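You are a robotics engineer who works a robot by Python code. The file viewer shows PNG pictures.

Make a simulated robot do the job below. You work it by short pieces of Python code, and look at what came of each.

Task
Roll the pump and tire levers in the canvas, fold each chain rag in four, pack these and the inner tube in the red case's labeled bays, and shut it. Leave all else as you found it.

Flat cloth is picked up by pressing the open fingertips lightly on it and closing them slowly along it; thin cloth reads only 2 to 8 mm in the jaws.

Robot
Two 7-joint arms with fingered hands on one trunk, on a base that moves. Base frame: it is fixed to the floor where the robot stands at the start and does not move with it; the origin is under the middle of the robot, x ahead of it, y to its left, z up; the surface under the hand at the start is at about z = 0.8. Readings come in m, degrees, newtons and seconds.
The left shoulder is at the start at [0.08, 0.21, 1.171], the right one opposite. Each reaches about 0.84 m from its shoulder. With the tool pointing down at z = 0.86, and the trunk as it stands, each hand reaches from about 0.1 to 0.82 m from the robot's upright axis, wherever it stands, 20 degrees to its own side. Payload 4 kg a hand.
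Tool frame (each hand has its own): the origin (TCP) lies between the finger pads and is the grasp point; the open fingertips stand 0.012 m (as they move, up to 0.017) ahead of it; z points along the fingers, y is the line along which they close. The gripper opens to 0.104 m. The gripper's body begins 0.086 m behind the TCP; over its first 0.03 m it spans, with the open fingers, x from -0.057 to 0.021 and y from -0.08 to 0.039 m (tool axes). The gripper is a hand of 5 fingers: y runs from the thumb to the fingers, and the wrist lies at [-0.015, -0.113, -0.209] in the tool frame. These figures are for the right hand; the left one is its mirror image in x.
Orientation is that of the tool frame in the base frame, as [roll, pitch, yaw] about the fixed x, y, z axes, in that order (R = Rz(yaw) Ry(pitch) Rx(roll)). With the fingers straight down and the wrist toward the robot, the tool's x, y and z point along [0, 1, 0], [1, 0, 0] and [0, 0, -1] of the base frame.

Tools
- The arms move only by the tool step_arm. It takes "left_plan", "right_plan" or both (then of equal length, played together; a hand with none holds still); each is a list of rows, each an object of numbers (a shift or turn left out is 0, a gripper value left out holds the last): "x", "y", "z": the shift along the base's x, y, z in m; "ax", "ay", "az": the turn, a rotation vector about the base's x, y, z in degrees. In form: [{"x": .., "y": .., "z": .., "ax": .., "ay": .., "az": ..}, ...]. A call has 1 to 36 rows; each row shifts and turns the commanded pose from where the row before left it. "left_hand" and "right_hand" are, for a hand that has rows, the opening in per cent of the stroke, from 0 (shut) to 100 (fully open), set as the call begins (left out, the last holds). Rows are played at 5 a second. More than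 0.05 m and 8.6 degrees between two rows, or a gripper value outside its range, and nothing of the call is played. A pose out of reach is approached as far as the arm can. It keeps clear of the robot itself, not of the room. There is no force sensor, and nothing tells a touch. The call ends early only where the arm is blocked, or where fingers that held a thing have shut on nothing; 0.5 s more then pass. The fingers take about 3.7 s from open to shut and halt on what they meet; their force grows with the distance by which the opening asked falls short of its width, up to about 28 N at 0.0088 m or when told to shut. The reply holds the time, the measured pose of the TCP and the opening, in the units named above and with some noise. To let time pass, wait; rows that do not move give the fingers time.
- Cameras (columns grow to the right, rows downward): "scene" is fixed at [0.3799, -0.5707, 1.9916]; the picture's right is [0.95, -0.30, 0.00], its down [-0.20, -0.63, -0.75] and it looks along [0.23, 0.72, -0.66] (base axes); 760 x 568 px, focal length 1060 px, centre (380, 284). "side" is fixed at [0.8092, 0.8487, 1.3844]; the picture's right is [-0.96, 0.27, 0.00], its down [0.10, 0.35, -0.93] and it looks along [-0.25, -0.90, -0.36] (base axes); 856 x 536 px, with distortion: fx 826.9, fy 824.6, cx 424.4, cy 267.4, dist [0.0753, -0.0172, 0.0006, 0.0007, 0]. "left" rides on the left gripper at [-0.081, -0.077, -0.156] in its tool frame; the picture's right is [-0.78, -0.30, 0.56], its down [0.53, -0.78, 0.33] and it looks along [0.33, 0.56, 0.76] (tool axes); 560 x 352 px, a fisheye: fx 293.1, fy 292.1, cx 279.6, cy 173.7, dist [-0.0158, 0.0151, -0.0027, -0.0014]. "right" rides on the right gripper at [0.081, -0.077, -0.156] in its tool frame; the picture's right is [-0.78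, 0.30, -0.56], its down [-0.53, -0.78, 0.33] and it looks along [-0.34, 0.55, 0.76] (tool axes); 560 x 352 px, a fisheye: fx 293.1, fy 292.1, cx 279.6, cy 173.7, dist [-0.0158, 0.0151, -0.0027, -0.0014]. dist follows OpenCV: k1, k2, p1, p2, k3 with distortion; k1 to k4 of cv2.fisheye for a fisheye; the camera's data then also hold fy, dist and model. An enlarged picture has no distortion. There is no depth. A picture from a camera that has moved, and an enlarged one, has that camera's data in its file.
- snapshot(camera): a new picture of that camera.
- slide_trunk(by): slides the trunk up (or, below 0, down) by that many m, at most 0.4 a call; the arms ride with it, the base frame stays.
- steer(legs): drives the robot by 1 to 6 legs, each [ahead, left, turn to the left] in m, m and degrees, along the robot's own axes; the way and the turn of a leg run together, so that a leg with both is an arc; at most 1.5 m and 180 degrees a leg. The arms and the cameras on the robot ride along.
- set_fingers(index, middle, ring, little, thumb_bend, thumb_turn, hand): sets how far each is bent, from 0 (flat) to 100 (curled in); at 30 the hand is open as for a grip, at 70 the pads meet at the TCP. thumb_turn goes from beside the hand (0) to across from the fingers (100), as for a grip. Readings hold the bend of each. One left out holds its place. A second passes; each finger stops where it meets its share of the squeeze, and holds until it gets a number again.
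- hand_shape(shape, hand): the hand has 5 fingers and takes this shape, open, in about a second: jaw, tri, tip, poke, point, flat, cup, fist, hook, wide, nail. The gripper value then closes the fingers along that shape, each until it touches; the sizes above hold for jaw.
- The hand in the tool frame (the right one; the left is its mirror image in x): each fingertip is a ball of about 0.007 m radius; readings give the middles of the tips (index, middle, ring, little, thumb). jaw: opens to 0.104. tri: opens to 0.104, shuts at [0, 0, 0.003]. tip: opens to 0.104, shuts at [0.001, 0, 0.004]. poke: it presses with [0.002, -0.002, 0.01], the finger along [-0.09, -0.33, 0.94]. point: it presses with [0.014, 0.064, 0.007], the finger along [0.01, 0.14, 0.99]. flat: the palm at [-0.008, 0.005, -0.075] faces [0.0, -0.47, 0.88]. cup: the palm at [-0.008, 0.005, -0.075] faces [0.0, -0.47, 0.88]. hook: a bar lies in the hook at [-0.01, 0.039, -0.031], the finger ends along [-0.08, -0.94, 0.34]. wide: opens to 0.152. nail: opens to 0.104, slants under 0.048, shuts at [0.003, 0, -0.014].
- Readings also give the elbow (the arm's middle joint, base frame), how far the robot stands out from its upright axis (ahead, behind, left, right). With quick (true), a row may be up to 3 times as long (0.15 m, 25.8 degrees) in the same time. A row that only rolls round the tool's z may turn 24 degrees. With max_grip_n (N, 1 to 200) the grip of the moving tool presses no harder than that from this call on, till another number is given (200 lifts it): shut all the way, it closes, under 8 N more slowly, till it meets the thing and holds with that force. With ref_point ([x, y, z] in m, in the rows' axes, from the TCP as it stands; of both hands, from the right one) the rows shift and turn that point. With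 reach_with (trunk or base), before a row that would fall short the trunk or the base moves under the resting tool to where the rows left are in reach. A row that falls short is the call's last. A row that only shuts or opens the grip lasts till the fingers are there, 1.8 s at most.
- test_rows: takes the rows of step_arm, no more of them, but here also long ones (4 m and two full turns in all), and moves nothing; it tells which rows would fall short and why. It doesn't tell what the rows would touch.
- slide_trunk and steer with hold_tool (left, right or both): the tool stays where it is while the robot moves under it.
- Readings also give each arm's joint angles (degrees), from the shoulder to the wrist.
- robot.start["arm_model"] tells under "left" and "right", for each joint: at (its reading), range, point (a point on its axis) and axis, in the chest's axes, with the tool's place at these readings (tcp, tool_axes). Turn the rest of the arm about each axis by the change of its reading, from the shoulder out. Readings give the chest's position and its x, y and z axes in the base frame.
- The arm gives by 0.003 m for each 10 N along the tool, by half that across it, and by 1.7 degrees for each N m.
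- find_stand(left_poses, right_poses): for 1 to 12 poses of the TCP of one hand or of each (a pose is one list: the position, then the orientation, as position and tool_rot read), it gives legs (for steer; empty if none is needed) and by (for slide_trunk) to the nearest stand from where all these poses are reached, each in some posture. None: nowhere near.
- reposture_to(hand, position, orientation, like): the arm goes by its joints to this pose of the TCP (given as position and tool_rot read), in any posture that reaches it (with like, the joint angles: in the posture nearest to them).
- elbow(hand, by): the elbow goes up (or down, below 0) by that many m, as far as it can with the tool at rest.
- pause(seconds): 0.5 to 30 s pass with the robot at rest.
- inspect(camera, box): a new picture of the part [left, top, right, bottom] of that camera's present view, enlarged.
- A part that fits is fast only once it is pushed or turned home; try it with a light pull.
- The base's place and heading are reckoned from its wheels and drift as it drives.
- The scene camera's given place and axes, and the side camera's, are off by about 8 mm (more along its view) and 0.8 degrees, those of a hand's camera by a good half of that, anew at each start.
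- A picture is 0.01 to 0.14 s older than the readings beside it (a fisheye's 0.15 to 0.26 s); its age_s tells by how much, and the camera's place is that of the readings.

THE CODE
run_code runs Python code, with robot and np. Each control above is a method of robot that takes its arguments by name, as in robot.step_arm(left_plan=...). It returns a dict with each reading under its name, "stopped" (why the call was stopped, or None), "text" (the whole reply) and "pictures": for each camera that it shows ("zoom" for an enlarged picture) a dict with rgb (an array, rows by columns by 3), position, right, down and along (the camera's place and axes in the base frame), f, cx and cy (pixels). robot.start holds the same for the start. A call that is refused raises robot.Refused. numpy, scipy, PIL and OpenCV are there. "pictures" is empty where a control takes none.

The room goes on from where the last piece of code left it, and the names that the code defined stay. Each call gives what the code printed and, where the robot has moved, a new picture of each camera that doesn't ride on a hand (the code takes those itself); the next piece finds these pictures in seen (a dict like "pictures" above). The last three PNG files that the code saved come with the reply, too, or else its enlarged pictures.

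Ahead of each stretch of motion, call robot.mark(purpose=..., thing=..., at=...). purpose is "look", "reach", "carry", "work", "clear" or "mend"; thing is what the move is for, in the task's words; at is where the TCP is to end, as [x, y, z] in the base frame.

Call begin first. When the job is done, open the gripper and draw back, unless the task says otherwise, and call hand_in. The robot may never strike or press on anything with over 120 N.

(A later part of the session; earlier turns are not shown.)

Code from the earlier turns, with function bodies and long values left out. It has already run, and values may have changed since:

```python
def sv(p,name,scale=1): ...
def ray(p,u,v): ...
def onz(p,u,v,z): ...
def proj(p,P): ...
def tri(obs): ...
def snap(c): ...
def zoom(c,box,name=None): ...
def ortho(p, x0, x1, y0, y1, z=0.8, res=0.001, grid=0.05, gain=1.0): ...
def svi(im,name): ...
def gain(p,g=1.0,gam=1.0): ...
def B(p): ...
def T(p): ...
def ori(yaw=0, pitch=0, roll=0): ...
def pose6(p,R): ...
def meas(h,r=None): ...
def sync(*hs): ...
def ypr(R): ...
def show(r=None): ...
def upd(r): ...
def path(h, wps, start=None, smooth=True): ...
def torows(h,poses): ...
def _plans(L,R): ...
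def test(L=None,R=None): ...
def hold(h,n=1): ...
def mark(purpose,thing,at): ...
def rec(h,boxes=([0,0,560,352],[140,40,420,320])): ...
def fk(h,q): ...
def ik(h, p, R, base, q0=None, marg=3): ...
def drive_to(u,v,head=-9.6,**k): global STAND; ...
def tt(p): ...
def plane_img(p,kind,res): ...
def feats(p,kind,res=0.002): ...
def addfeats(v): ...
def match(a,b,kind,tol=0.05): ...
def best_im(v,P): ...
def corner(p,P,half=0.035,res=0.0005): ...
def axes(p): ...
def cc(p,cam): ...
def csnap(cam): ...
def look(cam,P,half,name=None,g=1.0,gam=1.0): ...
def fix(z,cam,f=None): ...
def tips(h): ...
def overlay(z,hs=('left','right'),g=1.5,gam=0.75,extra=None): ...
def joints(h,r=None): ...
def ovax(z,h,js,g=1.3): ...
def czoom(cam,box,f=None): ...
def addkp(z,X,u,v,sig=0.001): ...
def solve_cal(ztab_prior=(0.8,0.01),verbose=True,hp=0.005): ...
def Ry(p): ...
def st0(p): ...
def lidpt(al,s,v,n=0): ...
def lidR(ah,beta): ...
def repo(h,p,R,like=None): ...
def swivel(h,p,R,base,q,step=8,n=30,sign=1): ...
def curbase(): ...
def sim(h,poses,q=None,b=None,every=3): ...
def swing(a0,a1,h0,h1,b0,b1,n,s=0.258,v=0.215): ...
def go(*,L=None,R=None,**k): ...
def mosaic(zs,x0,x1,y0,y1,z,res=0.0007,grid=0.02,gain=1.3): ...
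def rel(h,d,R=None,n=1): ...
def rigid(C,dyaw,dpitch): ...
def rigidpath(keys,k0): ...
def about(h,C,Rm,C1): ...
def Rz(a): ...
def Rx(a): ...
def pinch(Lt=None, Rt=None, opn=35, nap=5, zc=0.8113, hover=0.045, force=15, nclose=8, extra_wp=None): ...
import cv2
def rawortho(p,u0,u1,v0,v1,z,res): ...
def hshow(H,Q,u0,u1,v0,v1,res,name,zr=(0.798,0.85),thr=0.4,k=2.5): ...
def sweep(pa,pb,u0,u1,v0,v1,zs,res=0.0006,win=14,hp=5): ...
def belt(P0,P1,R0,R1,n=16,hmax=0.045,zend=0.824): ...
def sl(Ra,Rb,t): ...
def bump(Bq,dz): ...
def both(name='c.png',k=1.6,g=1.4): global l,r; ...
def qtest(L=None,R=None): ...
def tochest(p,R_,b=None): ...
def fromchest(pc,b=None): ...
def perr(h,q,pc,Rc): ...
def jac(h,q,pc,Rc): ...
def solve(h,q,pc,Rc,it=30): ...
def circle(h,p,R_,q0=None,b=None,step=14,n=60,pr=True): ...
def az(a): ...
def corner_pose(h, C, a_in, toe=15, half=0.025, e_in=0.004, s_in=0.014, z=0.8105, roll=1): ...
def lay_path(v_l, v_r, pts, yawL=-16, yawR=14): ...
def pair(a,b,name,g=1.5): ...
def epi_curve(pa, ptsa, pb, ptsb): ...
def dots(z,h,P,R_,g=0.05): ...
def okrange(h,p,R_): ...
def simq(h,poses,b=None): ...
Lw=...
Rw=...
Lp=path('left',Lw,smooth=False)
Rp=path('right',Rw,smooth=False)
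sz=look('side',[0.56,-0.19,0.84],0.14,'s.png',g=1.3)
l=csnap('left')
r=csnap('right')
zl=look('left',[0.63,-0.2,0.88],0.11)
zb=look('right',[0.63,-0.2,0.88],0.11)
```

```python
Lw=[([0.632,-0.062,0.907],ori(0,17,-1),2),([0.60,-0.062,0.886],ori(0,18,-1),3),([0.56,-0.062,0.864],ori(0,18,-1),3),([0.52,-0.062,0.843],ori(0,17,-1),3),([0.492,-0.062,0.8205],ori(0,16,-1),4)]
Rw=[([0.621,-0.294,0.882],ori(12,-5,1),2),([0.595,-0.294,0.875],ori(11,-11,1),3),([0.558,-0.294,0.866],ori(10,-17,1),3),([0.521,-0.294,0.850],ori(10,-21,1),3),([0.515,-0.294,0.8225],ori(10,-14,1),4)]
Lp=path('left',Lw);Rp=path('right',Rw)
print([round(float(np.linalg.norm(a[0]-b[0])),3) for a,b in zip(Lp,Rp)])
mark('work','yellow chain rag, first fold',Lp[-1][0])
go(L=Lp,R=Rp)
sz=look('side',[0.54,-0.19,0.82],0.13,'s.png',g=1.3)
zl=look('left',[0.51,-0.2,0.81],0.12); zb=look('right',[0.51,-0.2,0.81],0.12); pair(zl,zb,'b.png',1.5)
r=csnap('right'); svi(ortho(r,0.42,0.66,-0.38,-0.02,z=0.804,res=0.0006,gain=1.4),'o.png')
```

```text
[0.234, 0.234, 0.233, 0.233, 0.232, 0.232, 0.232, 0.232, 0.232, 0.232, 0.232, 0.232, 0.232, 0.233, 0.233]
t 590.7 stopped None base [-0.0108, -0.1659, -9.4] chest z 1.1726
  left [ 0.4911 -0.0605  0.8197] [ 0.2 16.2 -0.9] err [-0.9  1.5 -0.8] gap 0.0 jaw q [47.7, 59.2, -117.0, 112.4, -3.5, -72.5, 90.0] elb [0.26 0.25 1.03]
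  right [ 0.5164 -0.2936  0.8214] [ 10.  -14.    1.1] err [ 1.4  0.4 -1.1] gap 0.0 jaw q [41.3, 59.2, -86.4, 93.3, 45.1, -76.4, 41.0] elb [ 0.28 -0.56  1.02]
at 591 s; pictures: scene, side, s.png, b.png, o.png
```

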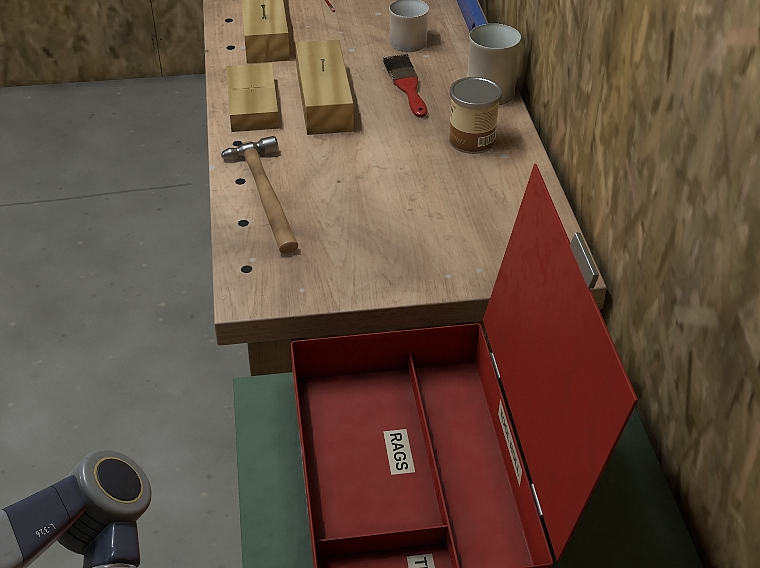

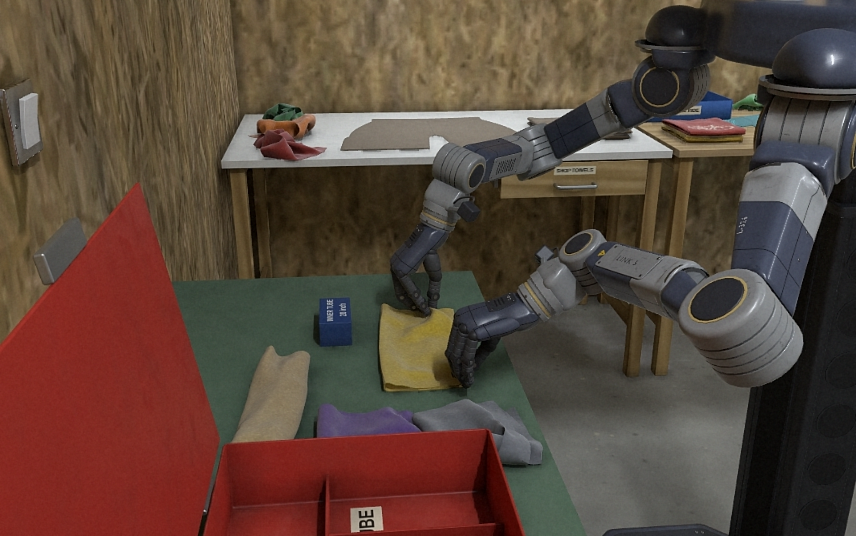

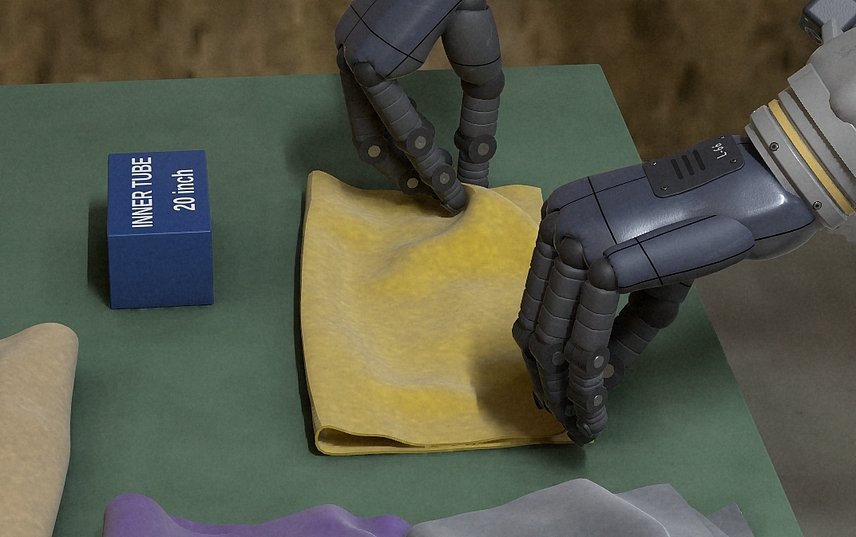

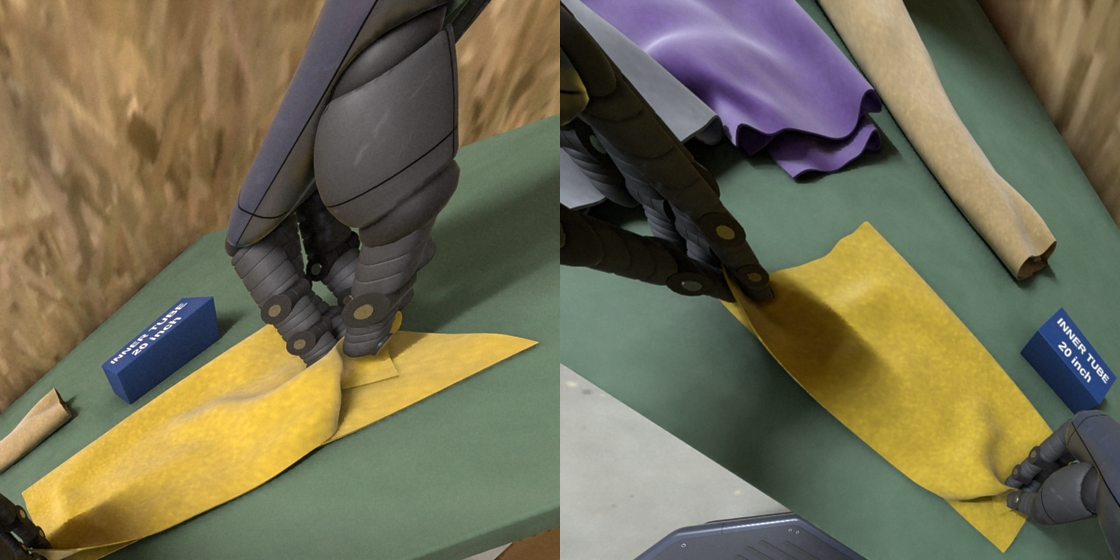

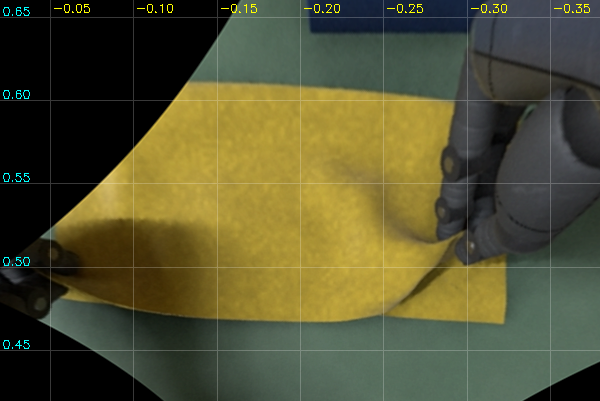

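```python
mark('clear','yellow chain rag',[0.49,-0.062,0.885])
Lp=path('left',[([0.489,-0.062,0.822],None,6),([0.487,-0.062,0.885],ori(-12,8,0),4)],smooth=False)
Rp=path('right',[([0.508,-0.296,0.8225],None,6),([0.508,-0.296,0.885],ori(12,-4,0),4)],smooth=False)
go(L=Lp,R=Rp,lh=34,rh=46)
sz=look('side',[0.54,-0.19,0.82],0.12,'s.png',g=1.3)
l=csnap('left');r=csnap('right')
oa=ortho(l,0.42,0.66,-0.38,-0.02,z=0.804,res=0.0006,gain=1.4); ob=ortho(r,0.42,0.66,-0.38,-0.02,z=0.804,res=0.0006,gain=1.4)
svi(np.vstack([oa,ob]),'o.png')
```

```text
t 593.3 stopped None base [-0.0108, -0.166, -9.4] chest z 1.1726
  left [ 0.4864 -0.0599  0.8838] [-11.9   7.7   0. ] err [-0.6  2.1 -1.2] gap 0.035 jaw q [48.6, 75.3, -105.3, 118.1, 27.1, -65.3, 72.6] elb [0.28 0.27 1.1 ]
  right [ 0.5088 -0.2948  0.8842] [12.  -4.  -0.3] err [ 0.8  1.2 -0.8] gap 0.0456 jaw q [46.5, 62.0, -85.1, 107.1, 40.9, -78.3, 44.3] elb [ 0.27 -0.58  1.03]
at 593 s; pictures: scene, side, s.png, o.png
```

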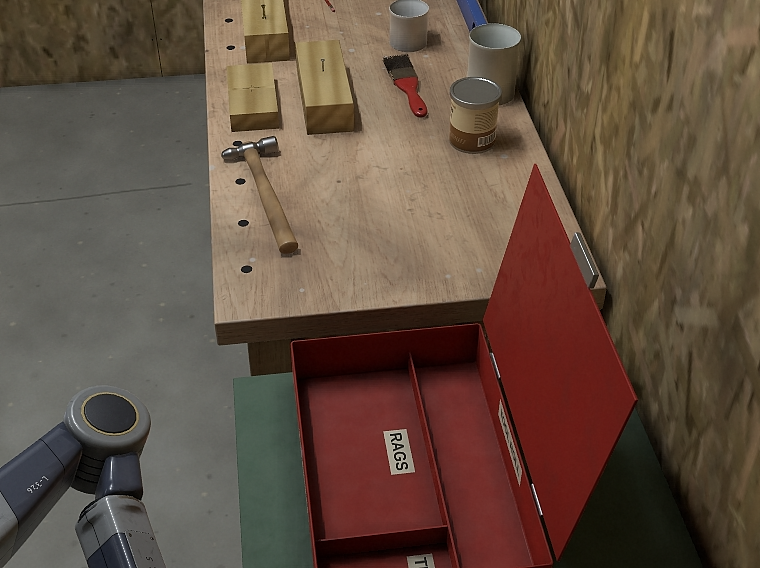

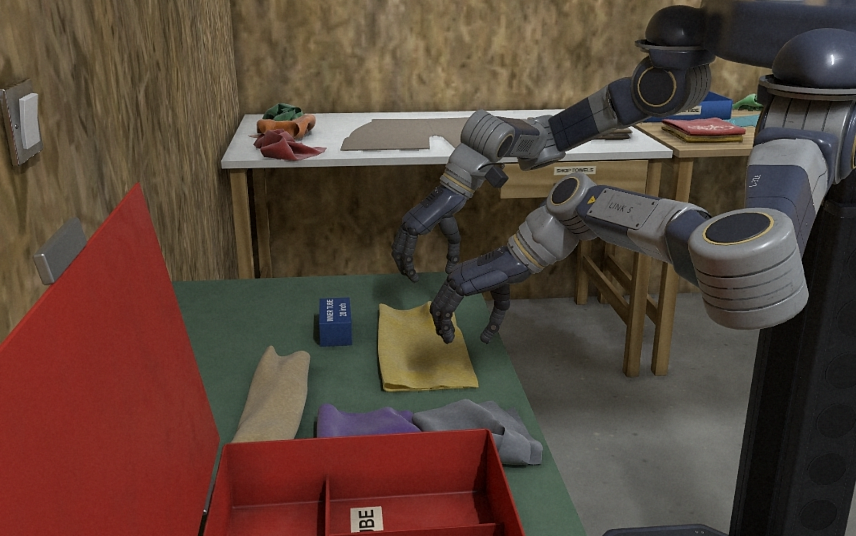

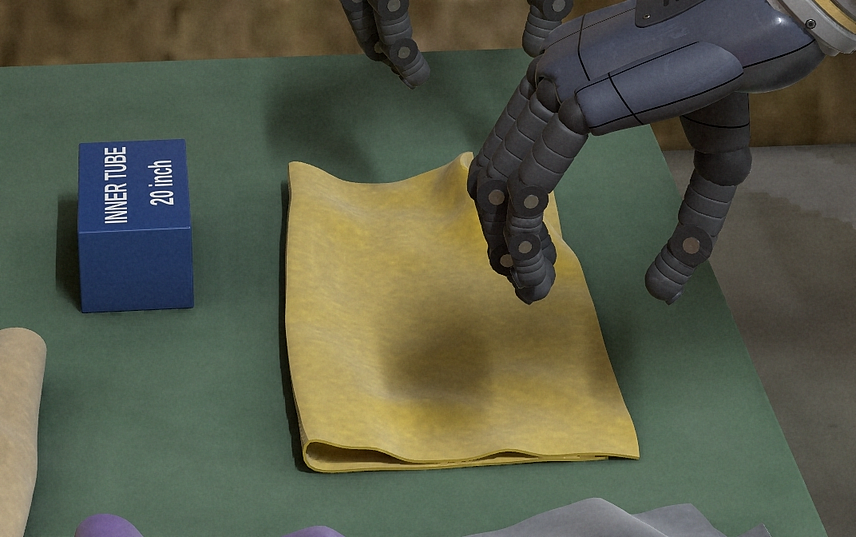

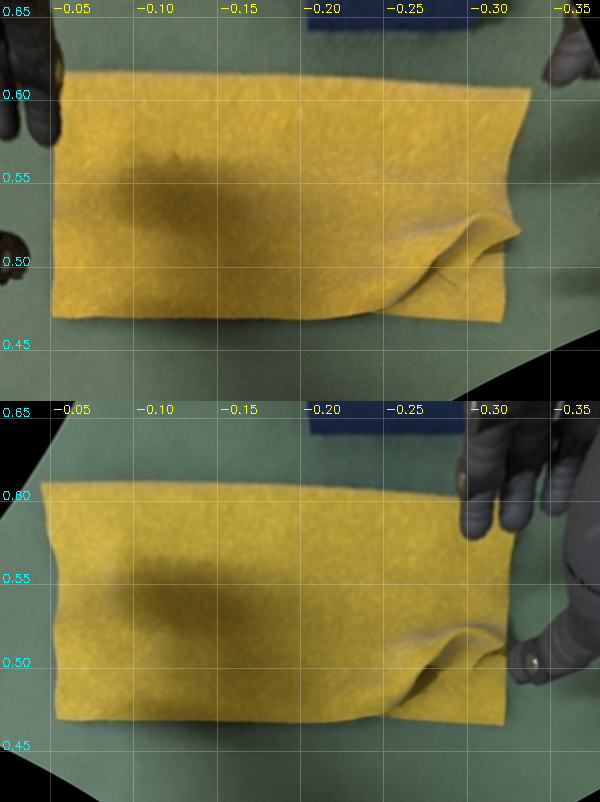

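```python
zl=look('left',[0.50,-0.295,0.81],0.045); zb=look('right',[0.50,-0.295,0.81],0.045); pair(zl,zb,'b.png',1.5)
```

```text
at 593 s; pictures: b.png
```

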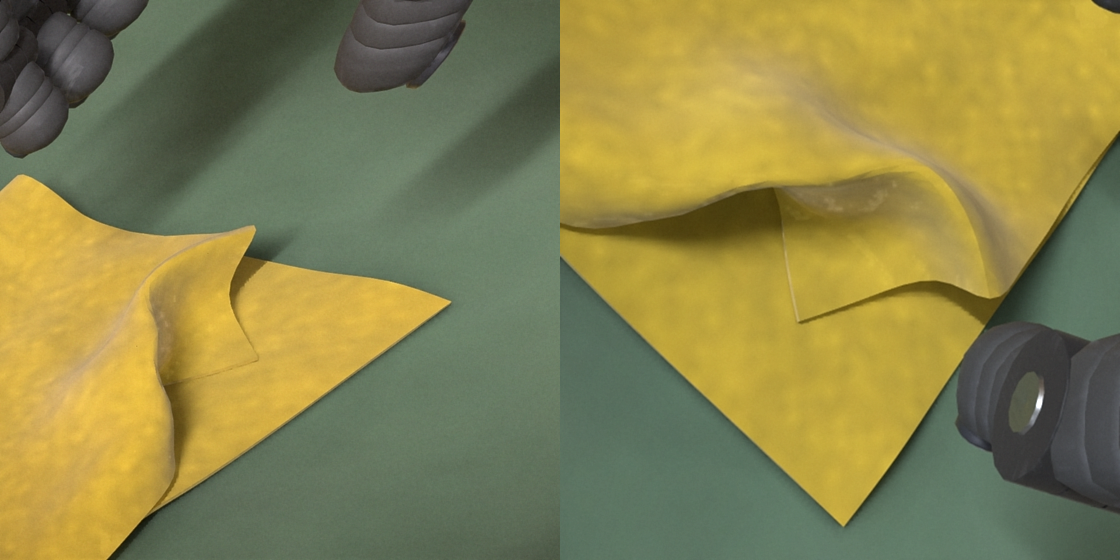

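```python
Pc=np.array([0.538,-0.1885,0.8118]); Rc=ori(-92,1,0)
Lp=path('left',[([0.505,-0.095,0.90],ori(-42,3,0),4),([0.532,-0.165,0.872],ori(-80,1,0),5),(Pc+[0,0,0.022],Rc,3),(Pc,Rc,3)])
Rp=path('right',[([0.515,-0.37,0.935],ori(12,4,0),4),([0.54,-0.46,1.0],ori(12,10,0),8),(None,None,3)])
qtest(L=Lp,R=Rp)
mark('reach','yellow chain rag, middle of the strip',Pc)
go(L=Lp,R=Rp,lh=68)
mark('work','yellow chain rag, second fold',[0.538,-0.25,0.952])
go(L=hold('left',16),lh=0,max_grip_n=7.5)
sz=look('side',[0.54,-0.19,0.82],0.11,'s.png',g=1.4)
zl=look('left',[0.54,-0.19,0.81],0.11); zb=look('right',[0.54,-0.21,0.81],0.12); pair(zl,zb,'b.png',1.5)
```

```text
every row is in reach
t 597.5 stopped None base [-0.0108, -0.166, -9.4] chest z 1.1722
  left [ 0.5371 -0.1876  0.8128] [-91.9   0.6   0.3] err [-0.9  0.9  1. ] gap 0.071 jaw q [18.8, 72.4, -95.6, 62.8, 109.2, -53.4, -59.9] elb [0.36 0.15 1.08]
  right [ 0.5412 -0.4598  0.9995] [12.1 10.2 -0.2] err [ 1.2  0.2 -0.5] gap 0.0456 jaw q [72.7, 69.8, -70.7, 107.3, 62.2, -67.9, 15.7] elb [ 0.16 -0.65  1.06]
t 603.9 stopped None base [-0.0108, -0.1659, -9.4] chest z 1.1722
  left [ 0.5374 -0.1872  0.8137] [-91.9   0.9   0.3] err [-0.6  1.3  1.9] gap 0.0006 jaw q [18.9, 72.4, -95.4, 62.8, 109.3, -53.5, -60.1] elb [0.36 0.15 1.08]
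  right [ 0.5411 -0.4595  0.9998] [12.1 10.2 -0.2] err [ 1.1  0.5 -0.2] gap 0.0456 jaw q [72.7, 69.8, -70.7, 107.3, 62.2, -67.9, 15.7] elb [ 0.16 -0.65  1.06]
at 604 s; pictures: scene, side, s.png, b.png
```

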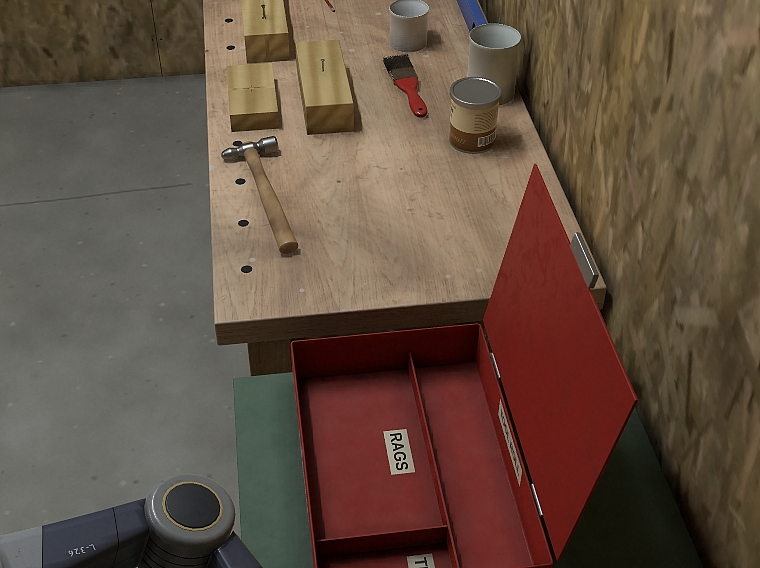

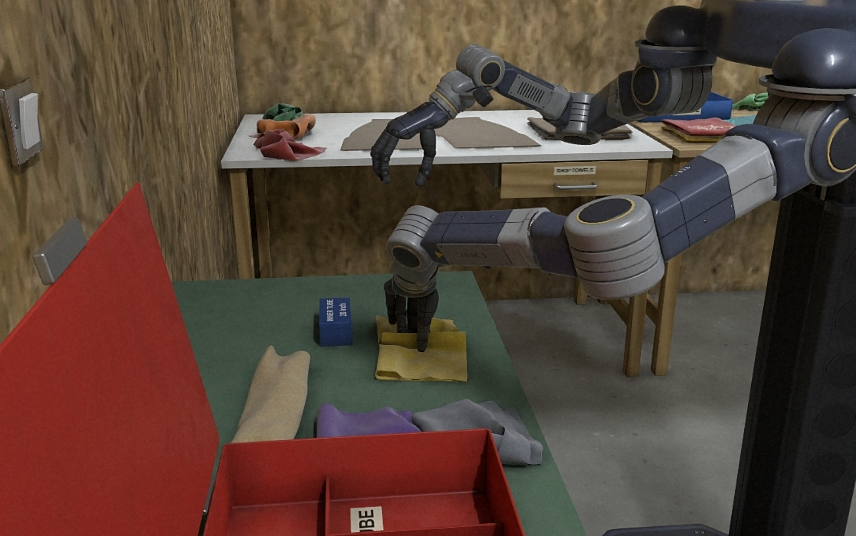

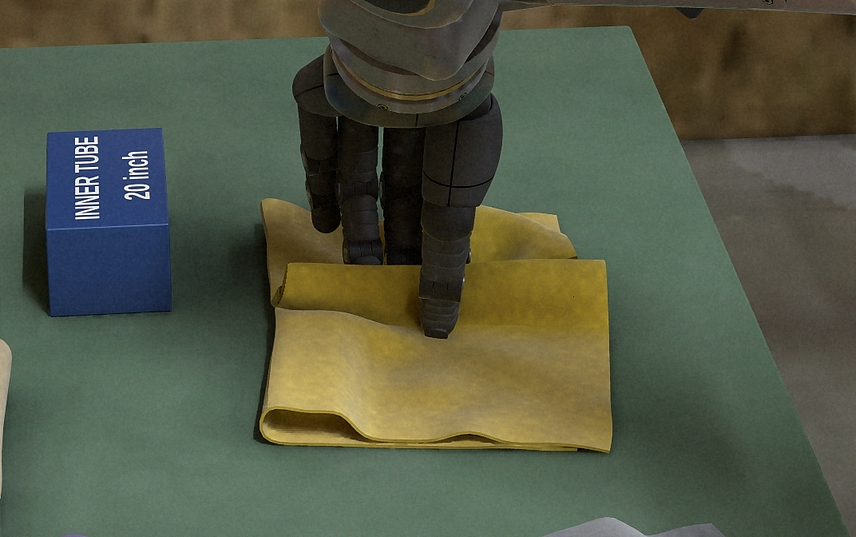

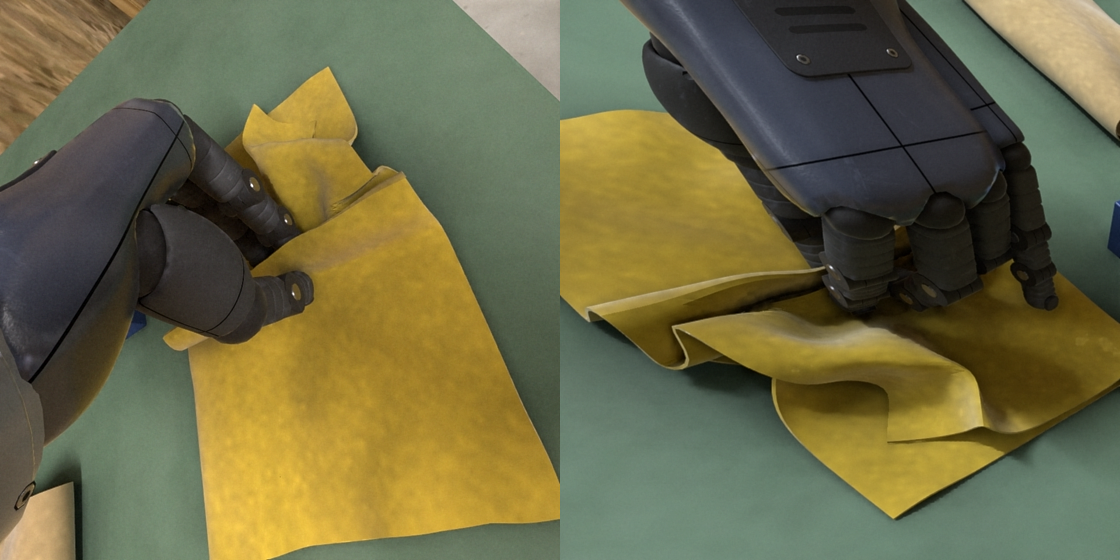

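```python
v0=-0.20; uu=0.538
go(L=path('left',[([uu,-0.1885,0.85],Rc,3),([uu,-0.205,0.925],Rc,4),([uu,v0-0.032,0.952],Rc,3)]),max_grip_n=15)
sz=look('side',[0.54,-0.23,0.88],0.10,'s.png',g=1.4)
zb=look('right',[0.54,-0.23,0.88],0.10,'b.png',g=1.5)
```

```text
t 606.4 stopped None base [-0.0108, -0.166, -9.4] chest z 1.1703
  left [ 0.5367 -0.2306  0.9513] [-91.9   0.8   0.2] err [-1.3  1.4 -0.7] gap 0.0 jaw q [14.3, 88.3, -89.6, 66.8, 114.4, -61.3, -46.4] elb [0.38 0.14 1.16]
  right [ 0.5415 -0.46    0.9995] [12.1 10.1 -0.2] err [ 1.5 -0.  -0.5] gap 0.0456 jaw q [72.7, 70.0, -70.4, 107.4, 62.4, -68.1, 15.7] elb [ 0.16 -0.65  1.06]
at 607 s; pictures: scene, side, s.png, b.png
```

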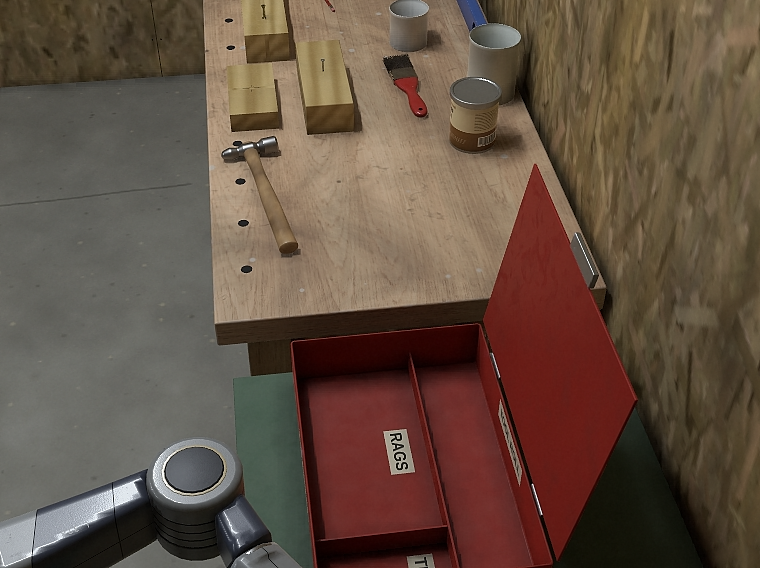

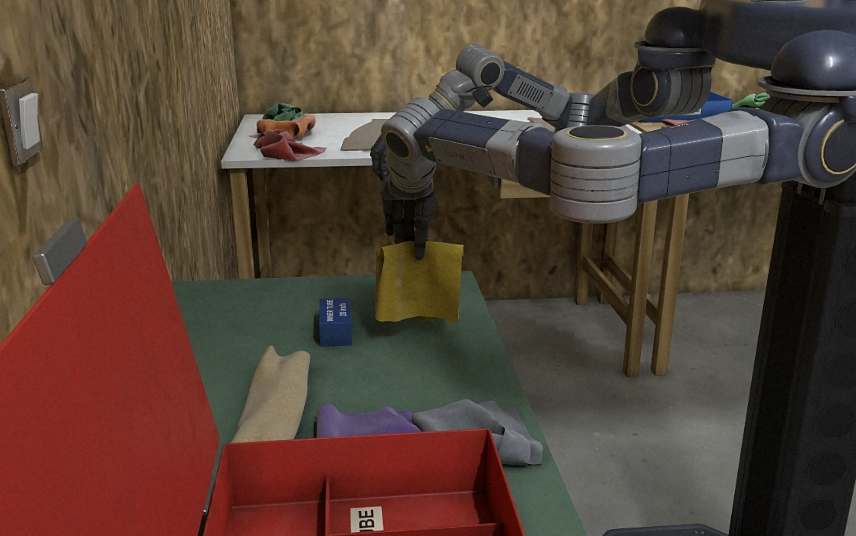

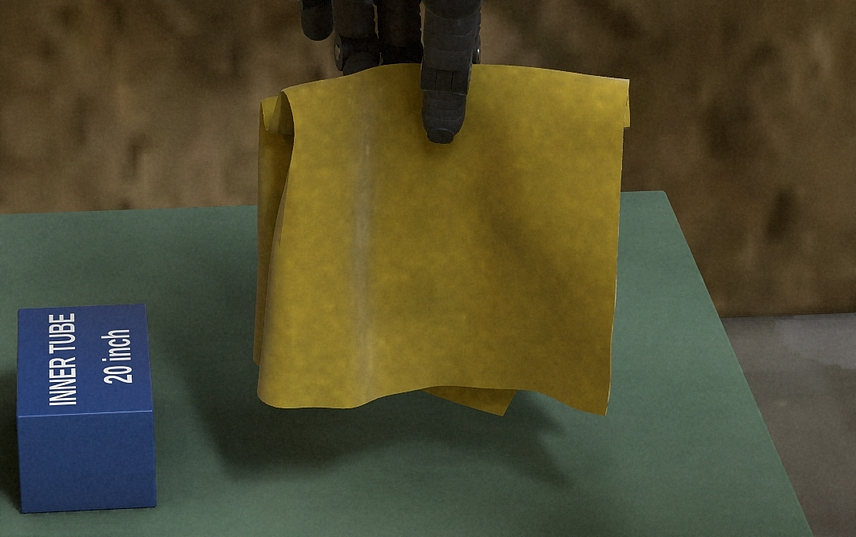

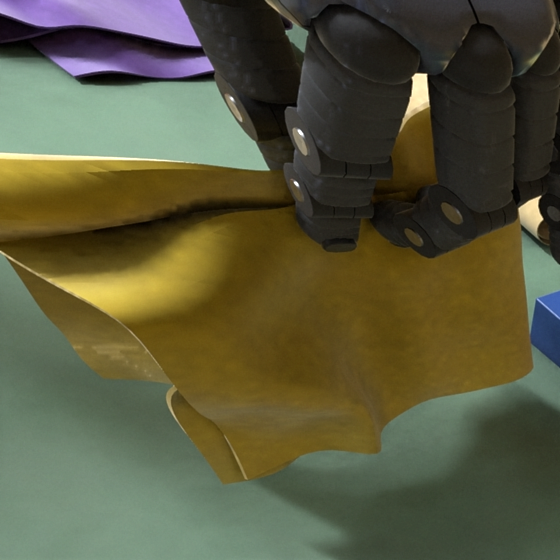

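```python
Lp=path('left',[([uu,v0-0.028,0.937],Rc,1),([uu,v0+0.012,0.913],Rc,3),([uu,v0+0.107,0.843],Rc,6),([uu,v0+0.133,0.824],Rc,3)],smooth=False)
mark('carry','yellow chain rag, folded in four',Lp[-1][0])
go(L=Lp)
zb=look('right',[0.54,-0.12,0.81],0.10); zl=look('left',[0.54,-0.12,0.81],0.10); pair(zl,zb,'b.png',1.5)
sz=look('side',[0.54,-0.12,0.82],0.10,'s.png',g=1.4)
```

```text
t 610.2 stopped None base [-0.0108, -0.1659, -9.4] chest z 1.1723
  left [ 0.5363 -0.0646  0.8239] [-91.9   0.9   0.3] err [-1.7  2.4 -0.1] gap 0.0 jaw q [37.0, 72.5, -95.0, 68.4, 111.4, -62.0, -71.0] elb [0.32 0.23 1.08]
  right [ 0.5411 -0.4592  0.9999] [12.  10.2 -0.3] err [ 1.1  0.8 -0.1] gap 0.0456 jaw q [72.7, 69.8, -70.7, 107.4, 62.2, -67.9, 15.7] elb [ 0.16 -0.65  1.06]
at 610 s; pictures: scene, side, b.png, s.png
```

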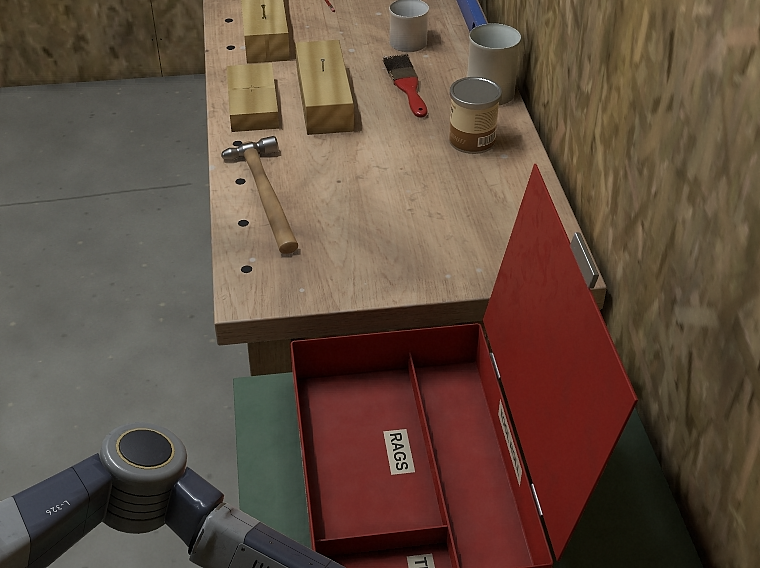

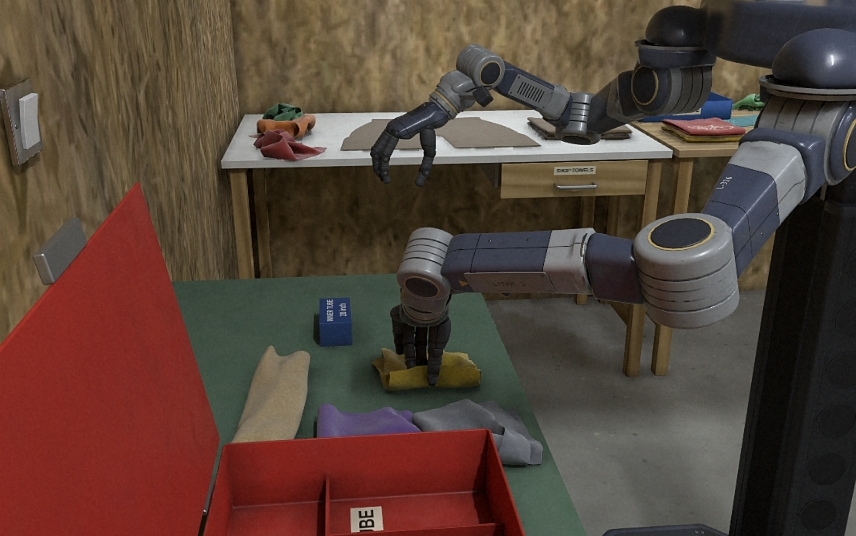

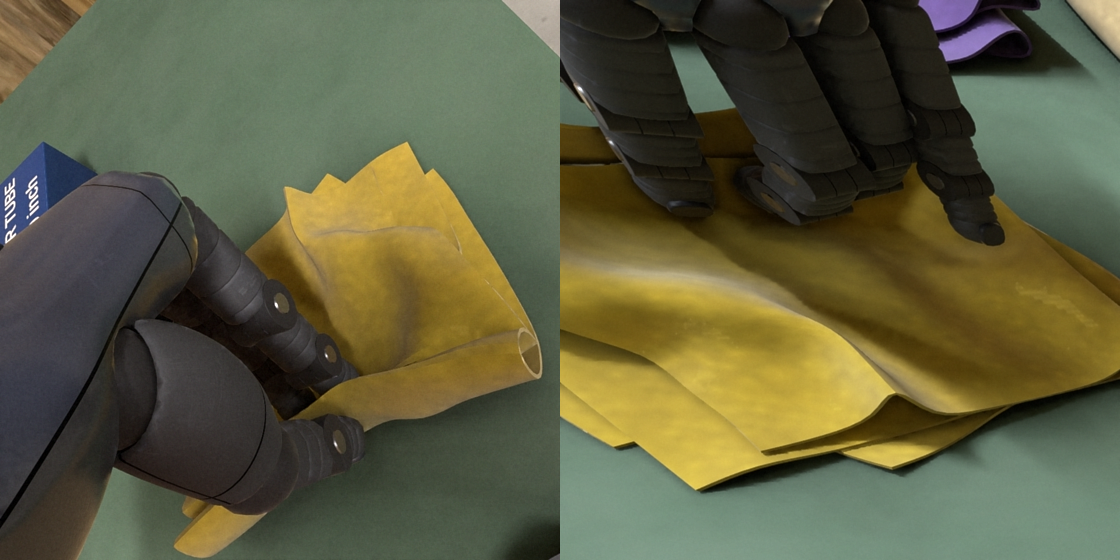

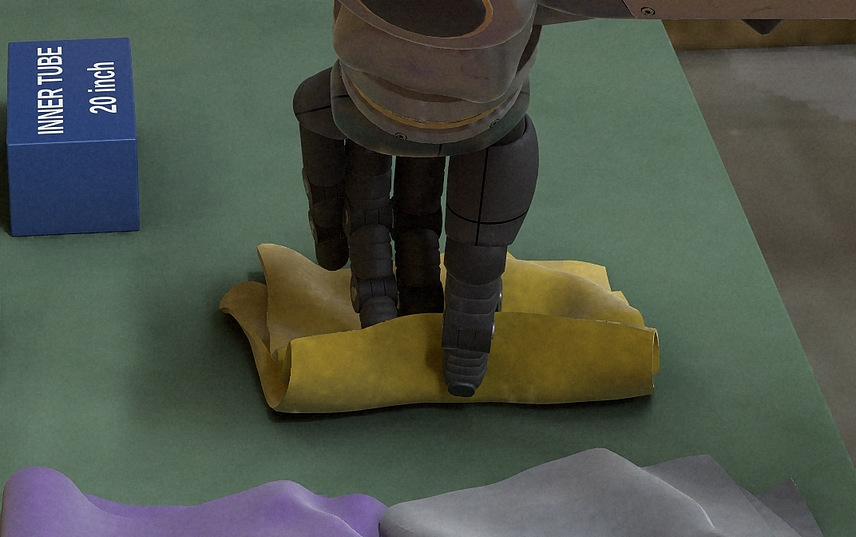

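```python
mark('clear','yellow chain rag',[0.56,-0.03,0.96])
Lp=path('left',[([uu,-0.060,0.825],Rc,5),([uu,-0.055,0.89],Rc,4),([0.56,-0.02,0.96],ori(-70,4,0),5)],smooth=False)
go(L=Lp,lh=36)
zl=look('left',[0.54,-0.11,0.81],0.13)
svi(ortho(zl,0.42,0.68,-0.24,0.02,z=0.808,res=0.0005,gain=1.4),'o.png')
sz=look('side',[0.54,-0.12,0.82],0.10,'s.png',g=1.4)
```

```text
t 613.5 stopped None base [-0.0108, -0.1659, -9.4] chest z 1.172
  left [ 0.5582 -0.0174  0.9584] [-69.7   4.1  -0.1] err [-1.8  2.6 -1.6] gap 0.0375 jaw q [49.0, 86.8, -88.6, 80.7, 114.7, -59.5, -45.7] elb [0.28 0.28 1.16]
  right [ 0.5413 -0.4591  0.9997] [12.  10.1 -0.3] err [ 1.3  0.9 -0.3] gap 0.0456 jaw q [72.7, 69.8, -70.7, 107.3, 62.2, -67.9, 15.7] elb [ 0.16 -0.65  1.06]
at 613 s; pictures: scene, side, o.png, s.png
```

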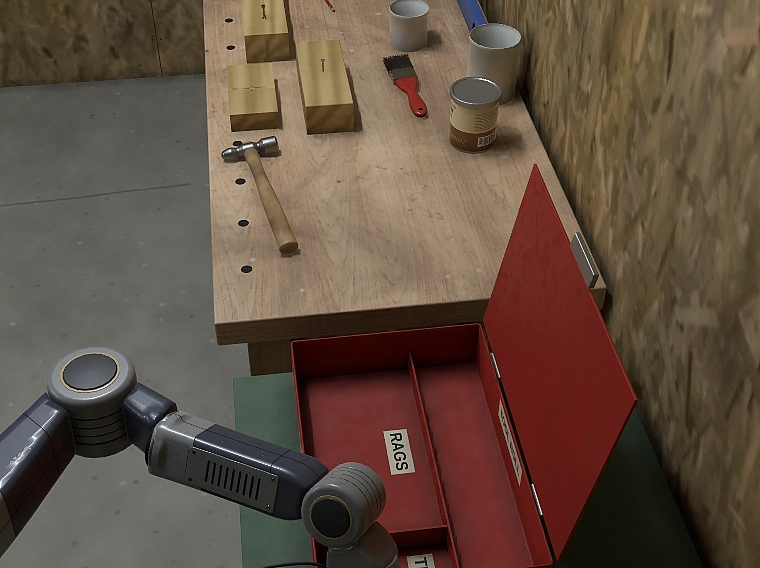

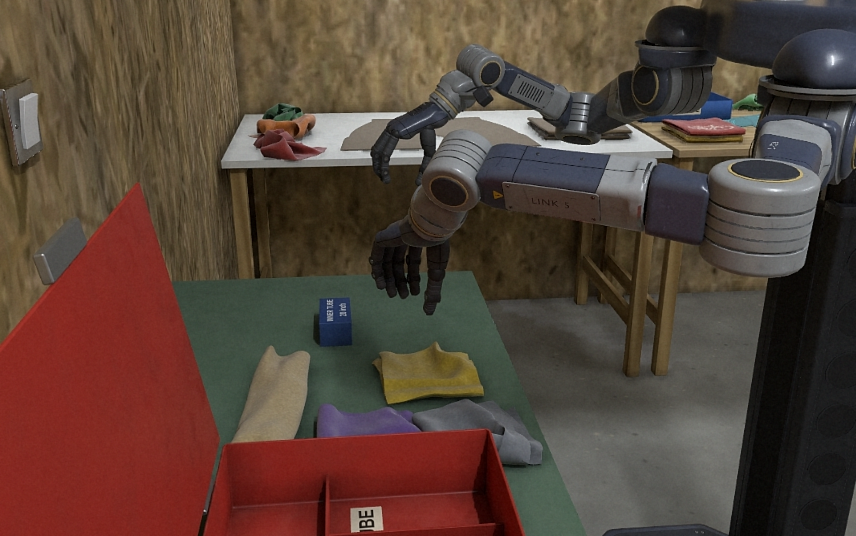

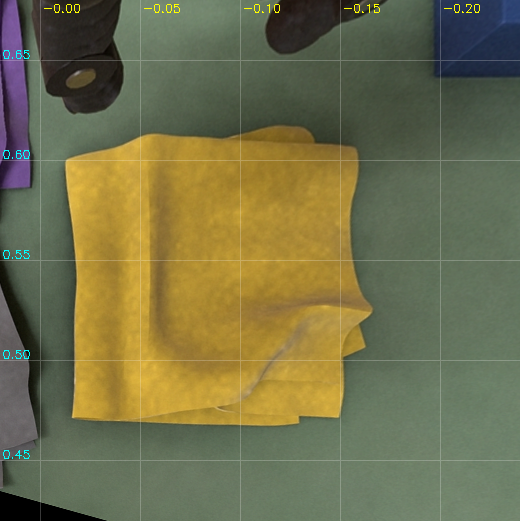

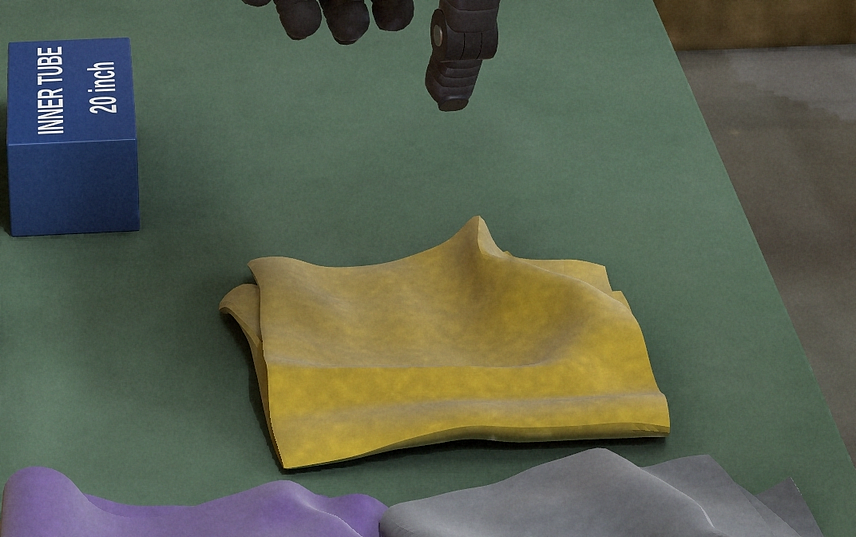

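```python
Sc=csnap('scene'); Sd=csnap('side')
zc=czoom('scene',[270,310,640,568],Sc); zd=czoom('side',[180,410,560,536],Sd)
svi(gain(zc,1.9,0.9),'a.png'); svi(gain(zd,1.7,0.9),'b.png'); print(zc['rgb'].shape,zd['rgb'].shape)
zl=look('left',[0.65,0.33,0.84],0.2,'c.png',g=1.8)
```

```text
(568, 760, 3) (537, 856, 3)
at 613 s; pictures: a.png, b.png, c.png
```

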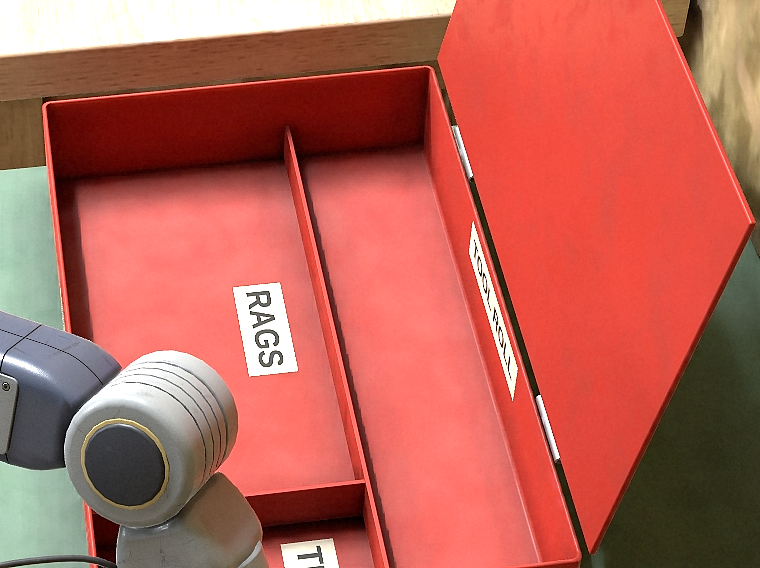

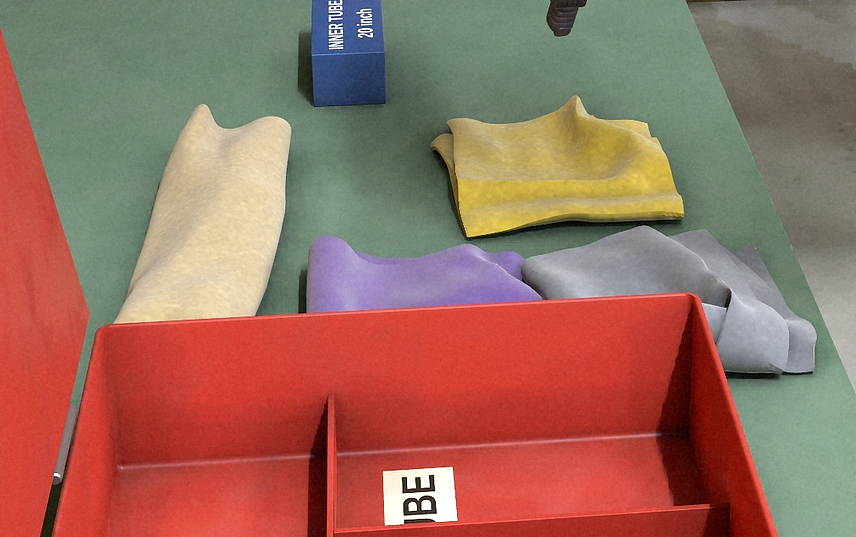

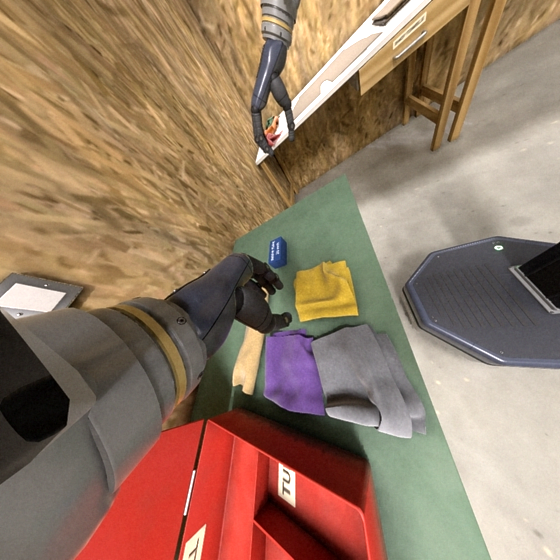

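```python
print('junction top',tri([(zc,366,481),(zd,331,532)]))
print('rear right rim corner',tri([(zc,579,562),(zd,98,327)]))
def onplane(p,px,py,ax,val):
    d=ray(p,px,py);o=np.array(p['position']);t=(val-o[ax])/d[ax];return (o+t*d).round(4)
print('rim side', onz(zd,98,327,0.882),onz(zd,694,295,0.882))
print('rim scene',onz(zc,44,102,0.882),onz(zc,432,68,0.882),onz(zc,579,562,0.882))
print('div top at right wall',onplane(zd,331,396,1,0.188),'floor',onplane(zd,335,455,1,0.188),onplane(zd,119,467,1,0.188),onplane(zd,686,434,1,0.188))
print('div top at left wall',onplane(zc,288,127,1,0.612),'floor',onplane(zc,284,160,1,0.612),onplane(zc,424,145,1,0.612))
print('short div top at front wall',onplane(zd,728,505,0,0.505))
for z in (0.835,0.84): print(z,onz(zc,366,481,z),onz(zc,248,495,z),onz(zd,331,532,z),onz(zd,728,505,z))
```

```text
junction top (array([0.6815, 0.291 , 0.8386]), array([0.0002, 0.0002]))
rear right rim corner (array([0.789 , 0.186 , 0.8827]), array([0.0011, 0.0011]))
rim side [0.7903 0.1844 0.882 ] [0.502  0.1871 0.882 ]
rim scene [0.5053 0.6187 0.882 ] [0.7929 0.6129 0.882 ] [0.788  0.1863 0.882 ]
div top at right wall [0.6815 0.188  0.8371] floor [0.6808 0.188  0.8021] [0.7863 0.188  0.8035] [0.5037 0.188  0.8006]
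div top at left wall [0.6855 0.612  0.8362] floor [0.6833 0.612  0.8006] [0.792  0.612  0.8008]
short div top at front wall [0.505  0.2937 0.8402]
0.835 [0.682  0.2935 0.835 ] [0.6053 0.294  0.835 ] [0.6819 0.2865 0.835 ] [0.5035 0.2873 0.835 ]
0.84 [0.681  0.2901 0.84  ] [0.6047 0.2905 0.84  ] [0.6817 0.2927 0.84  ] [0.5049 0.2935 0.84  ]
at 613 s; pictures: none, as the robot has not moved
```

```python
p,Rm=meas('right')
zh=look('side',p+[ -0.02,0,0.05],0.09)
ys=np.arange(-0.14,0.10,0.0004); zs_=np.arange(-0.15,0.03,0.0004)
Yg,Zg=np.meshgrid(ys,zs_)
Pw=p+np.stack([np.full(Yg.size,-0.003),Yg.ravel(),Zg.ravel()],1)@Rm.T
uv=proj(zh,Pw).astype(np.float32)
im=cv2.remap(gain(zh,2.0,0.8),uv[:,0].reshape(Yg.shape),uv[:,1].reshape(Yg.shape),cv2.INTER_CUBIC)
for y in np.arange(-0.14,0.10,0.02):
    c=int((y+0.14)/0.0004); cv2.line(im,(c,0),(c,im.shape[0]),(0,255,0),1); cv2.putText(im,'%d'%round(y*1000),(c+2,12),0,0.4,(255,255,0),1)
for z in np.arange(-0.14,0.03,0.02):
    c=int((z+0.15)/0.0004); cv2.line(im,(0,c),(im.shape[1],c),(0,255,0),1); cv2.putText(im,'%d'%round(z*1000),(2,c-2),0,0.4,(0,255,255),1)
svi(cv2.resize(im,None,fx=1.5,fy=1.5),'a.png')
```

```text
at 613 s; pictures: a.png
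```

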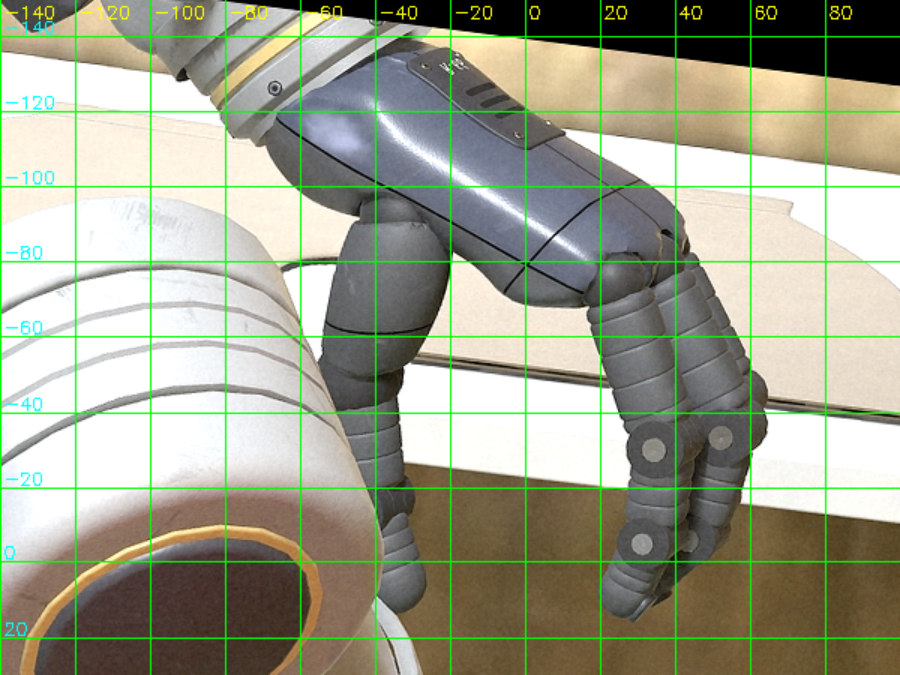

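```python
mark('reach','canvas tool roll',[0.67,0.22,0.96])
drive_to(0.125,0.075)
Sc=csnap('scene'); Sd=csnap('side')
both('c.png',1.6,1.4)
```

```text
base in table frame [0.125 0.068 0.   ] -10.2
t 615.8 stopped None base [0.1346, 0.0461, -10.2] chest z 1.172
  left [0.6663 0.2106 0.958 ] [-70.5   4.1  -0.1] err [0. 0. 0.] gap 0.0375 jaw q [49.0, 86.8, -88.6, 80.7, 114.7, -59.6, -45.7] elb [0.39 0.51 1.16]
  right [ 0.6438 -0.2301  0.9993] [11.3 10.1 -0.3] err [0. 0. 0.] gap 0.0456 jaw q [72.7, 69.8, -70.7, 107.4, 62.1, -67.9, 15.7] elb [ 0.26 -0.42  1.06]
at 616 s; pictures: scene, side, c.png
```

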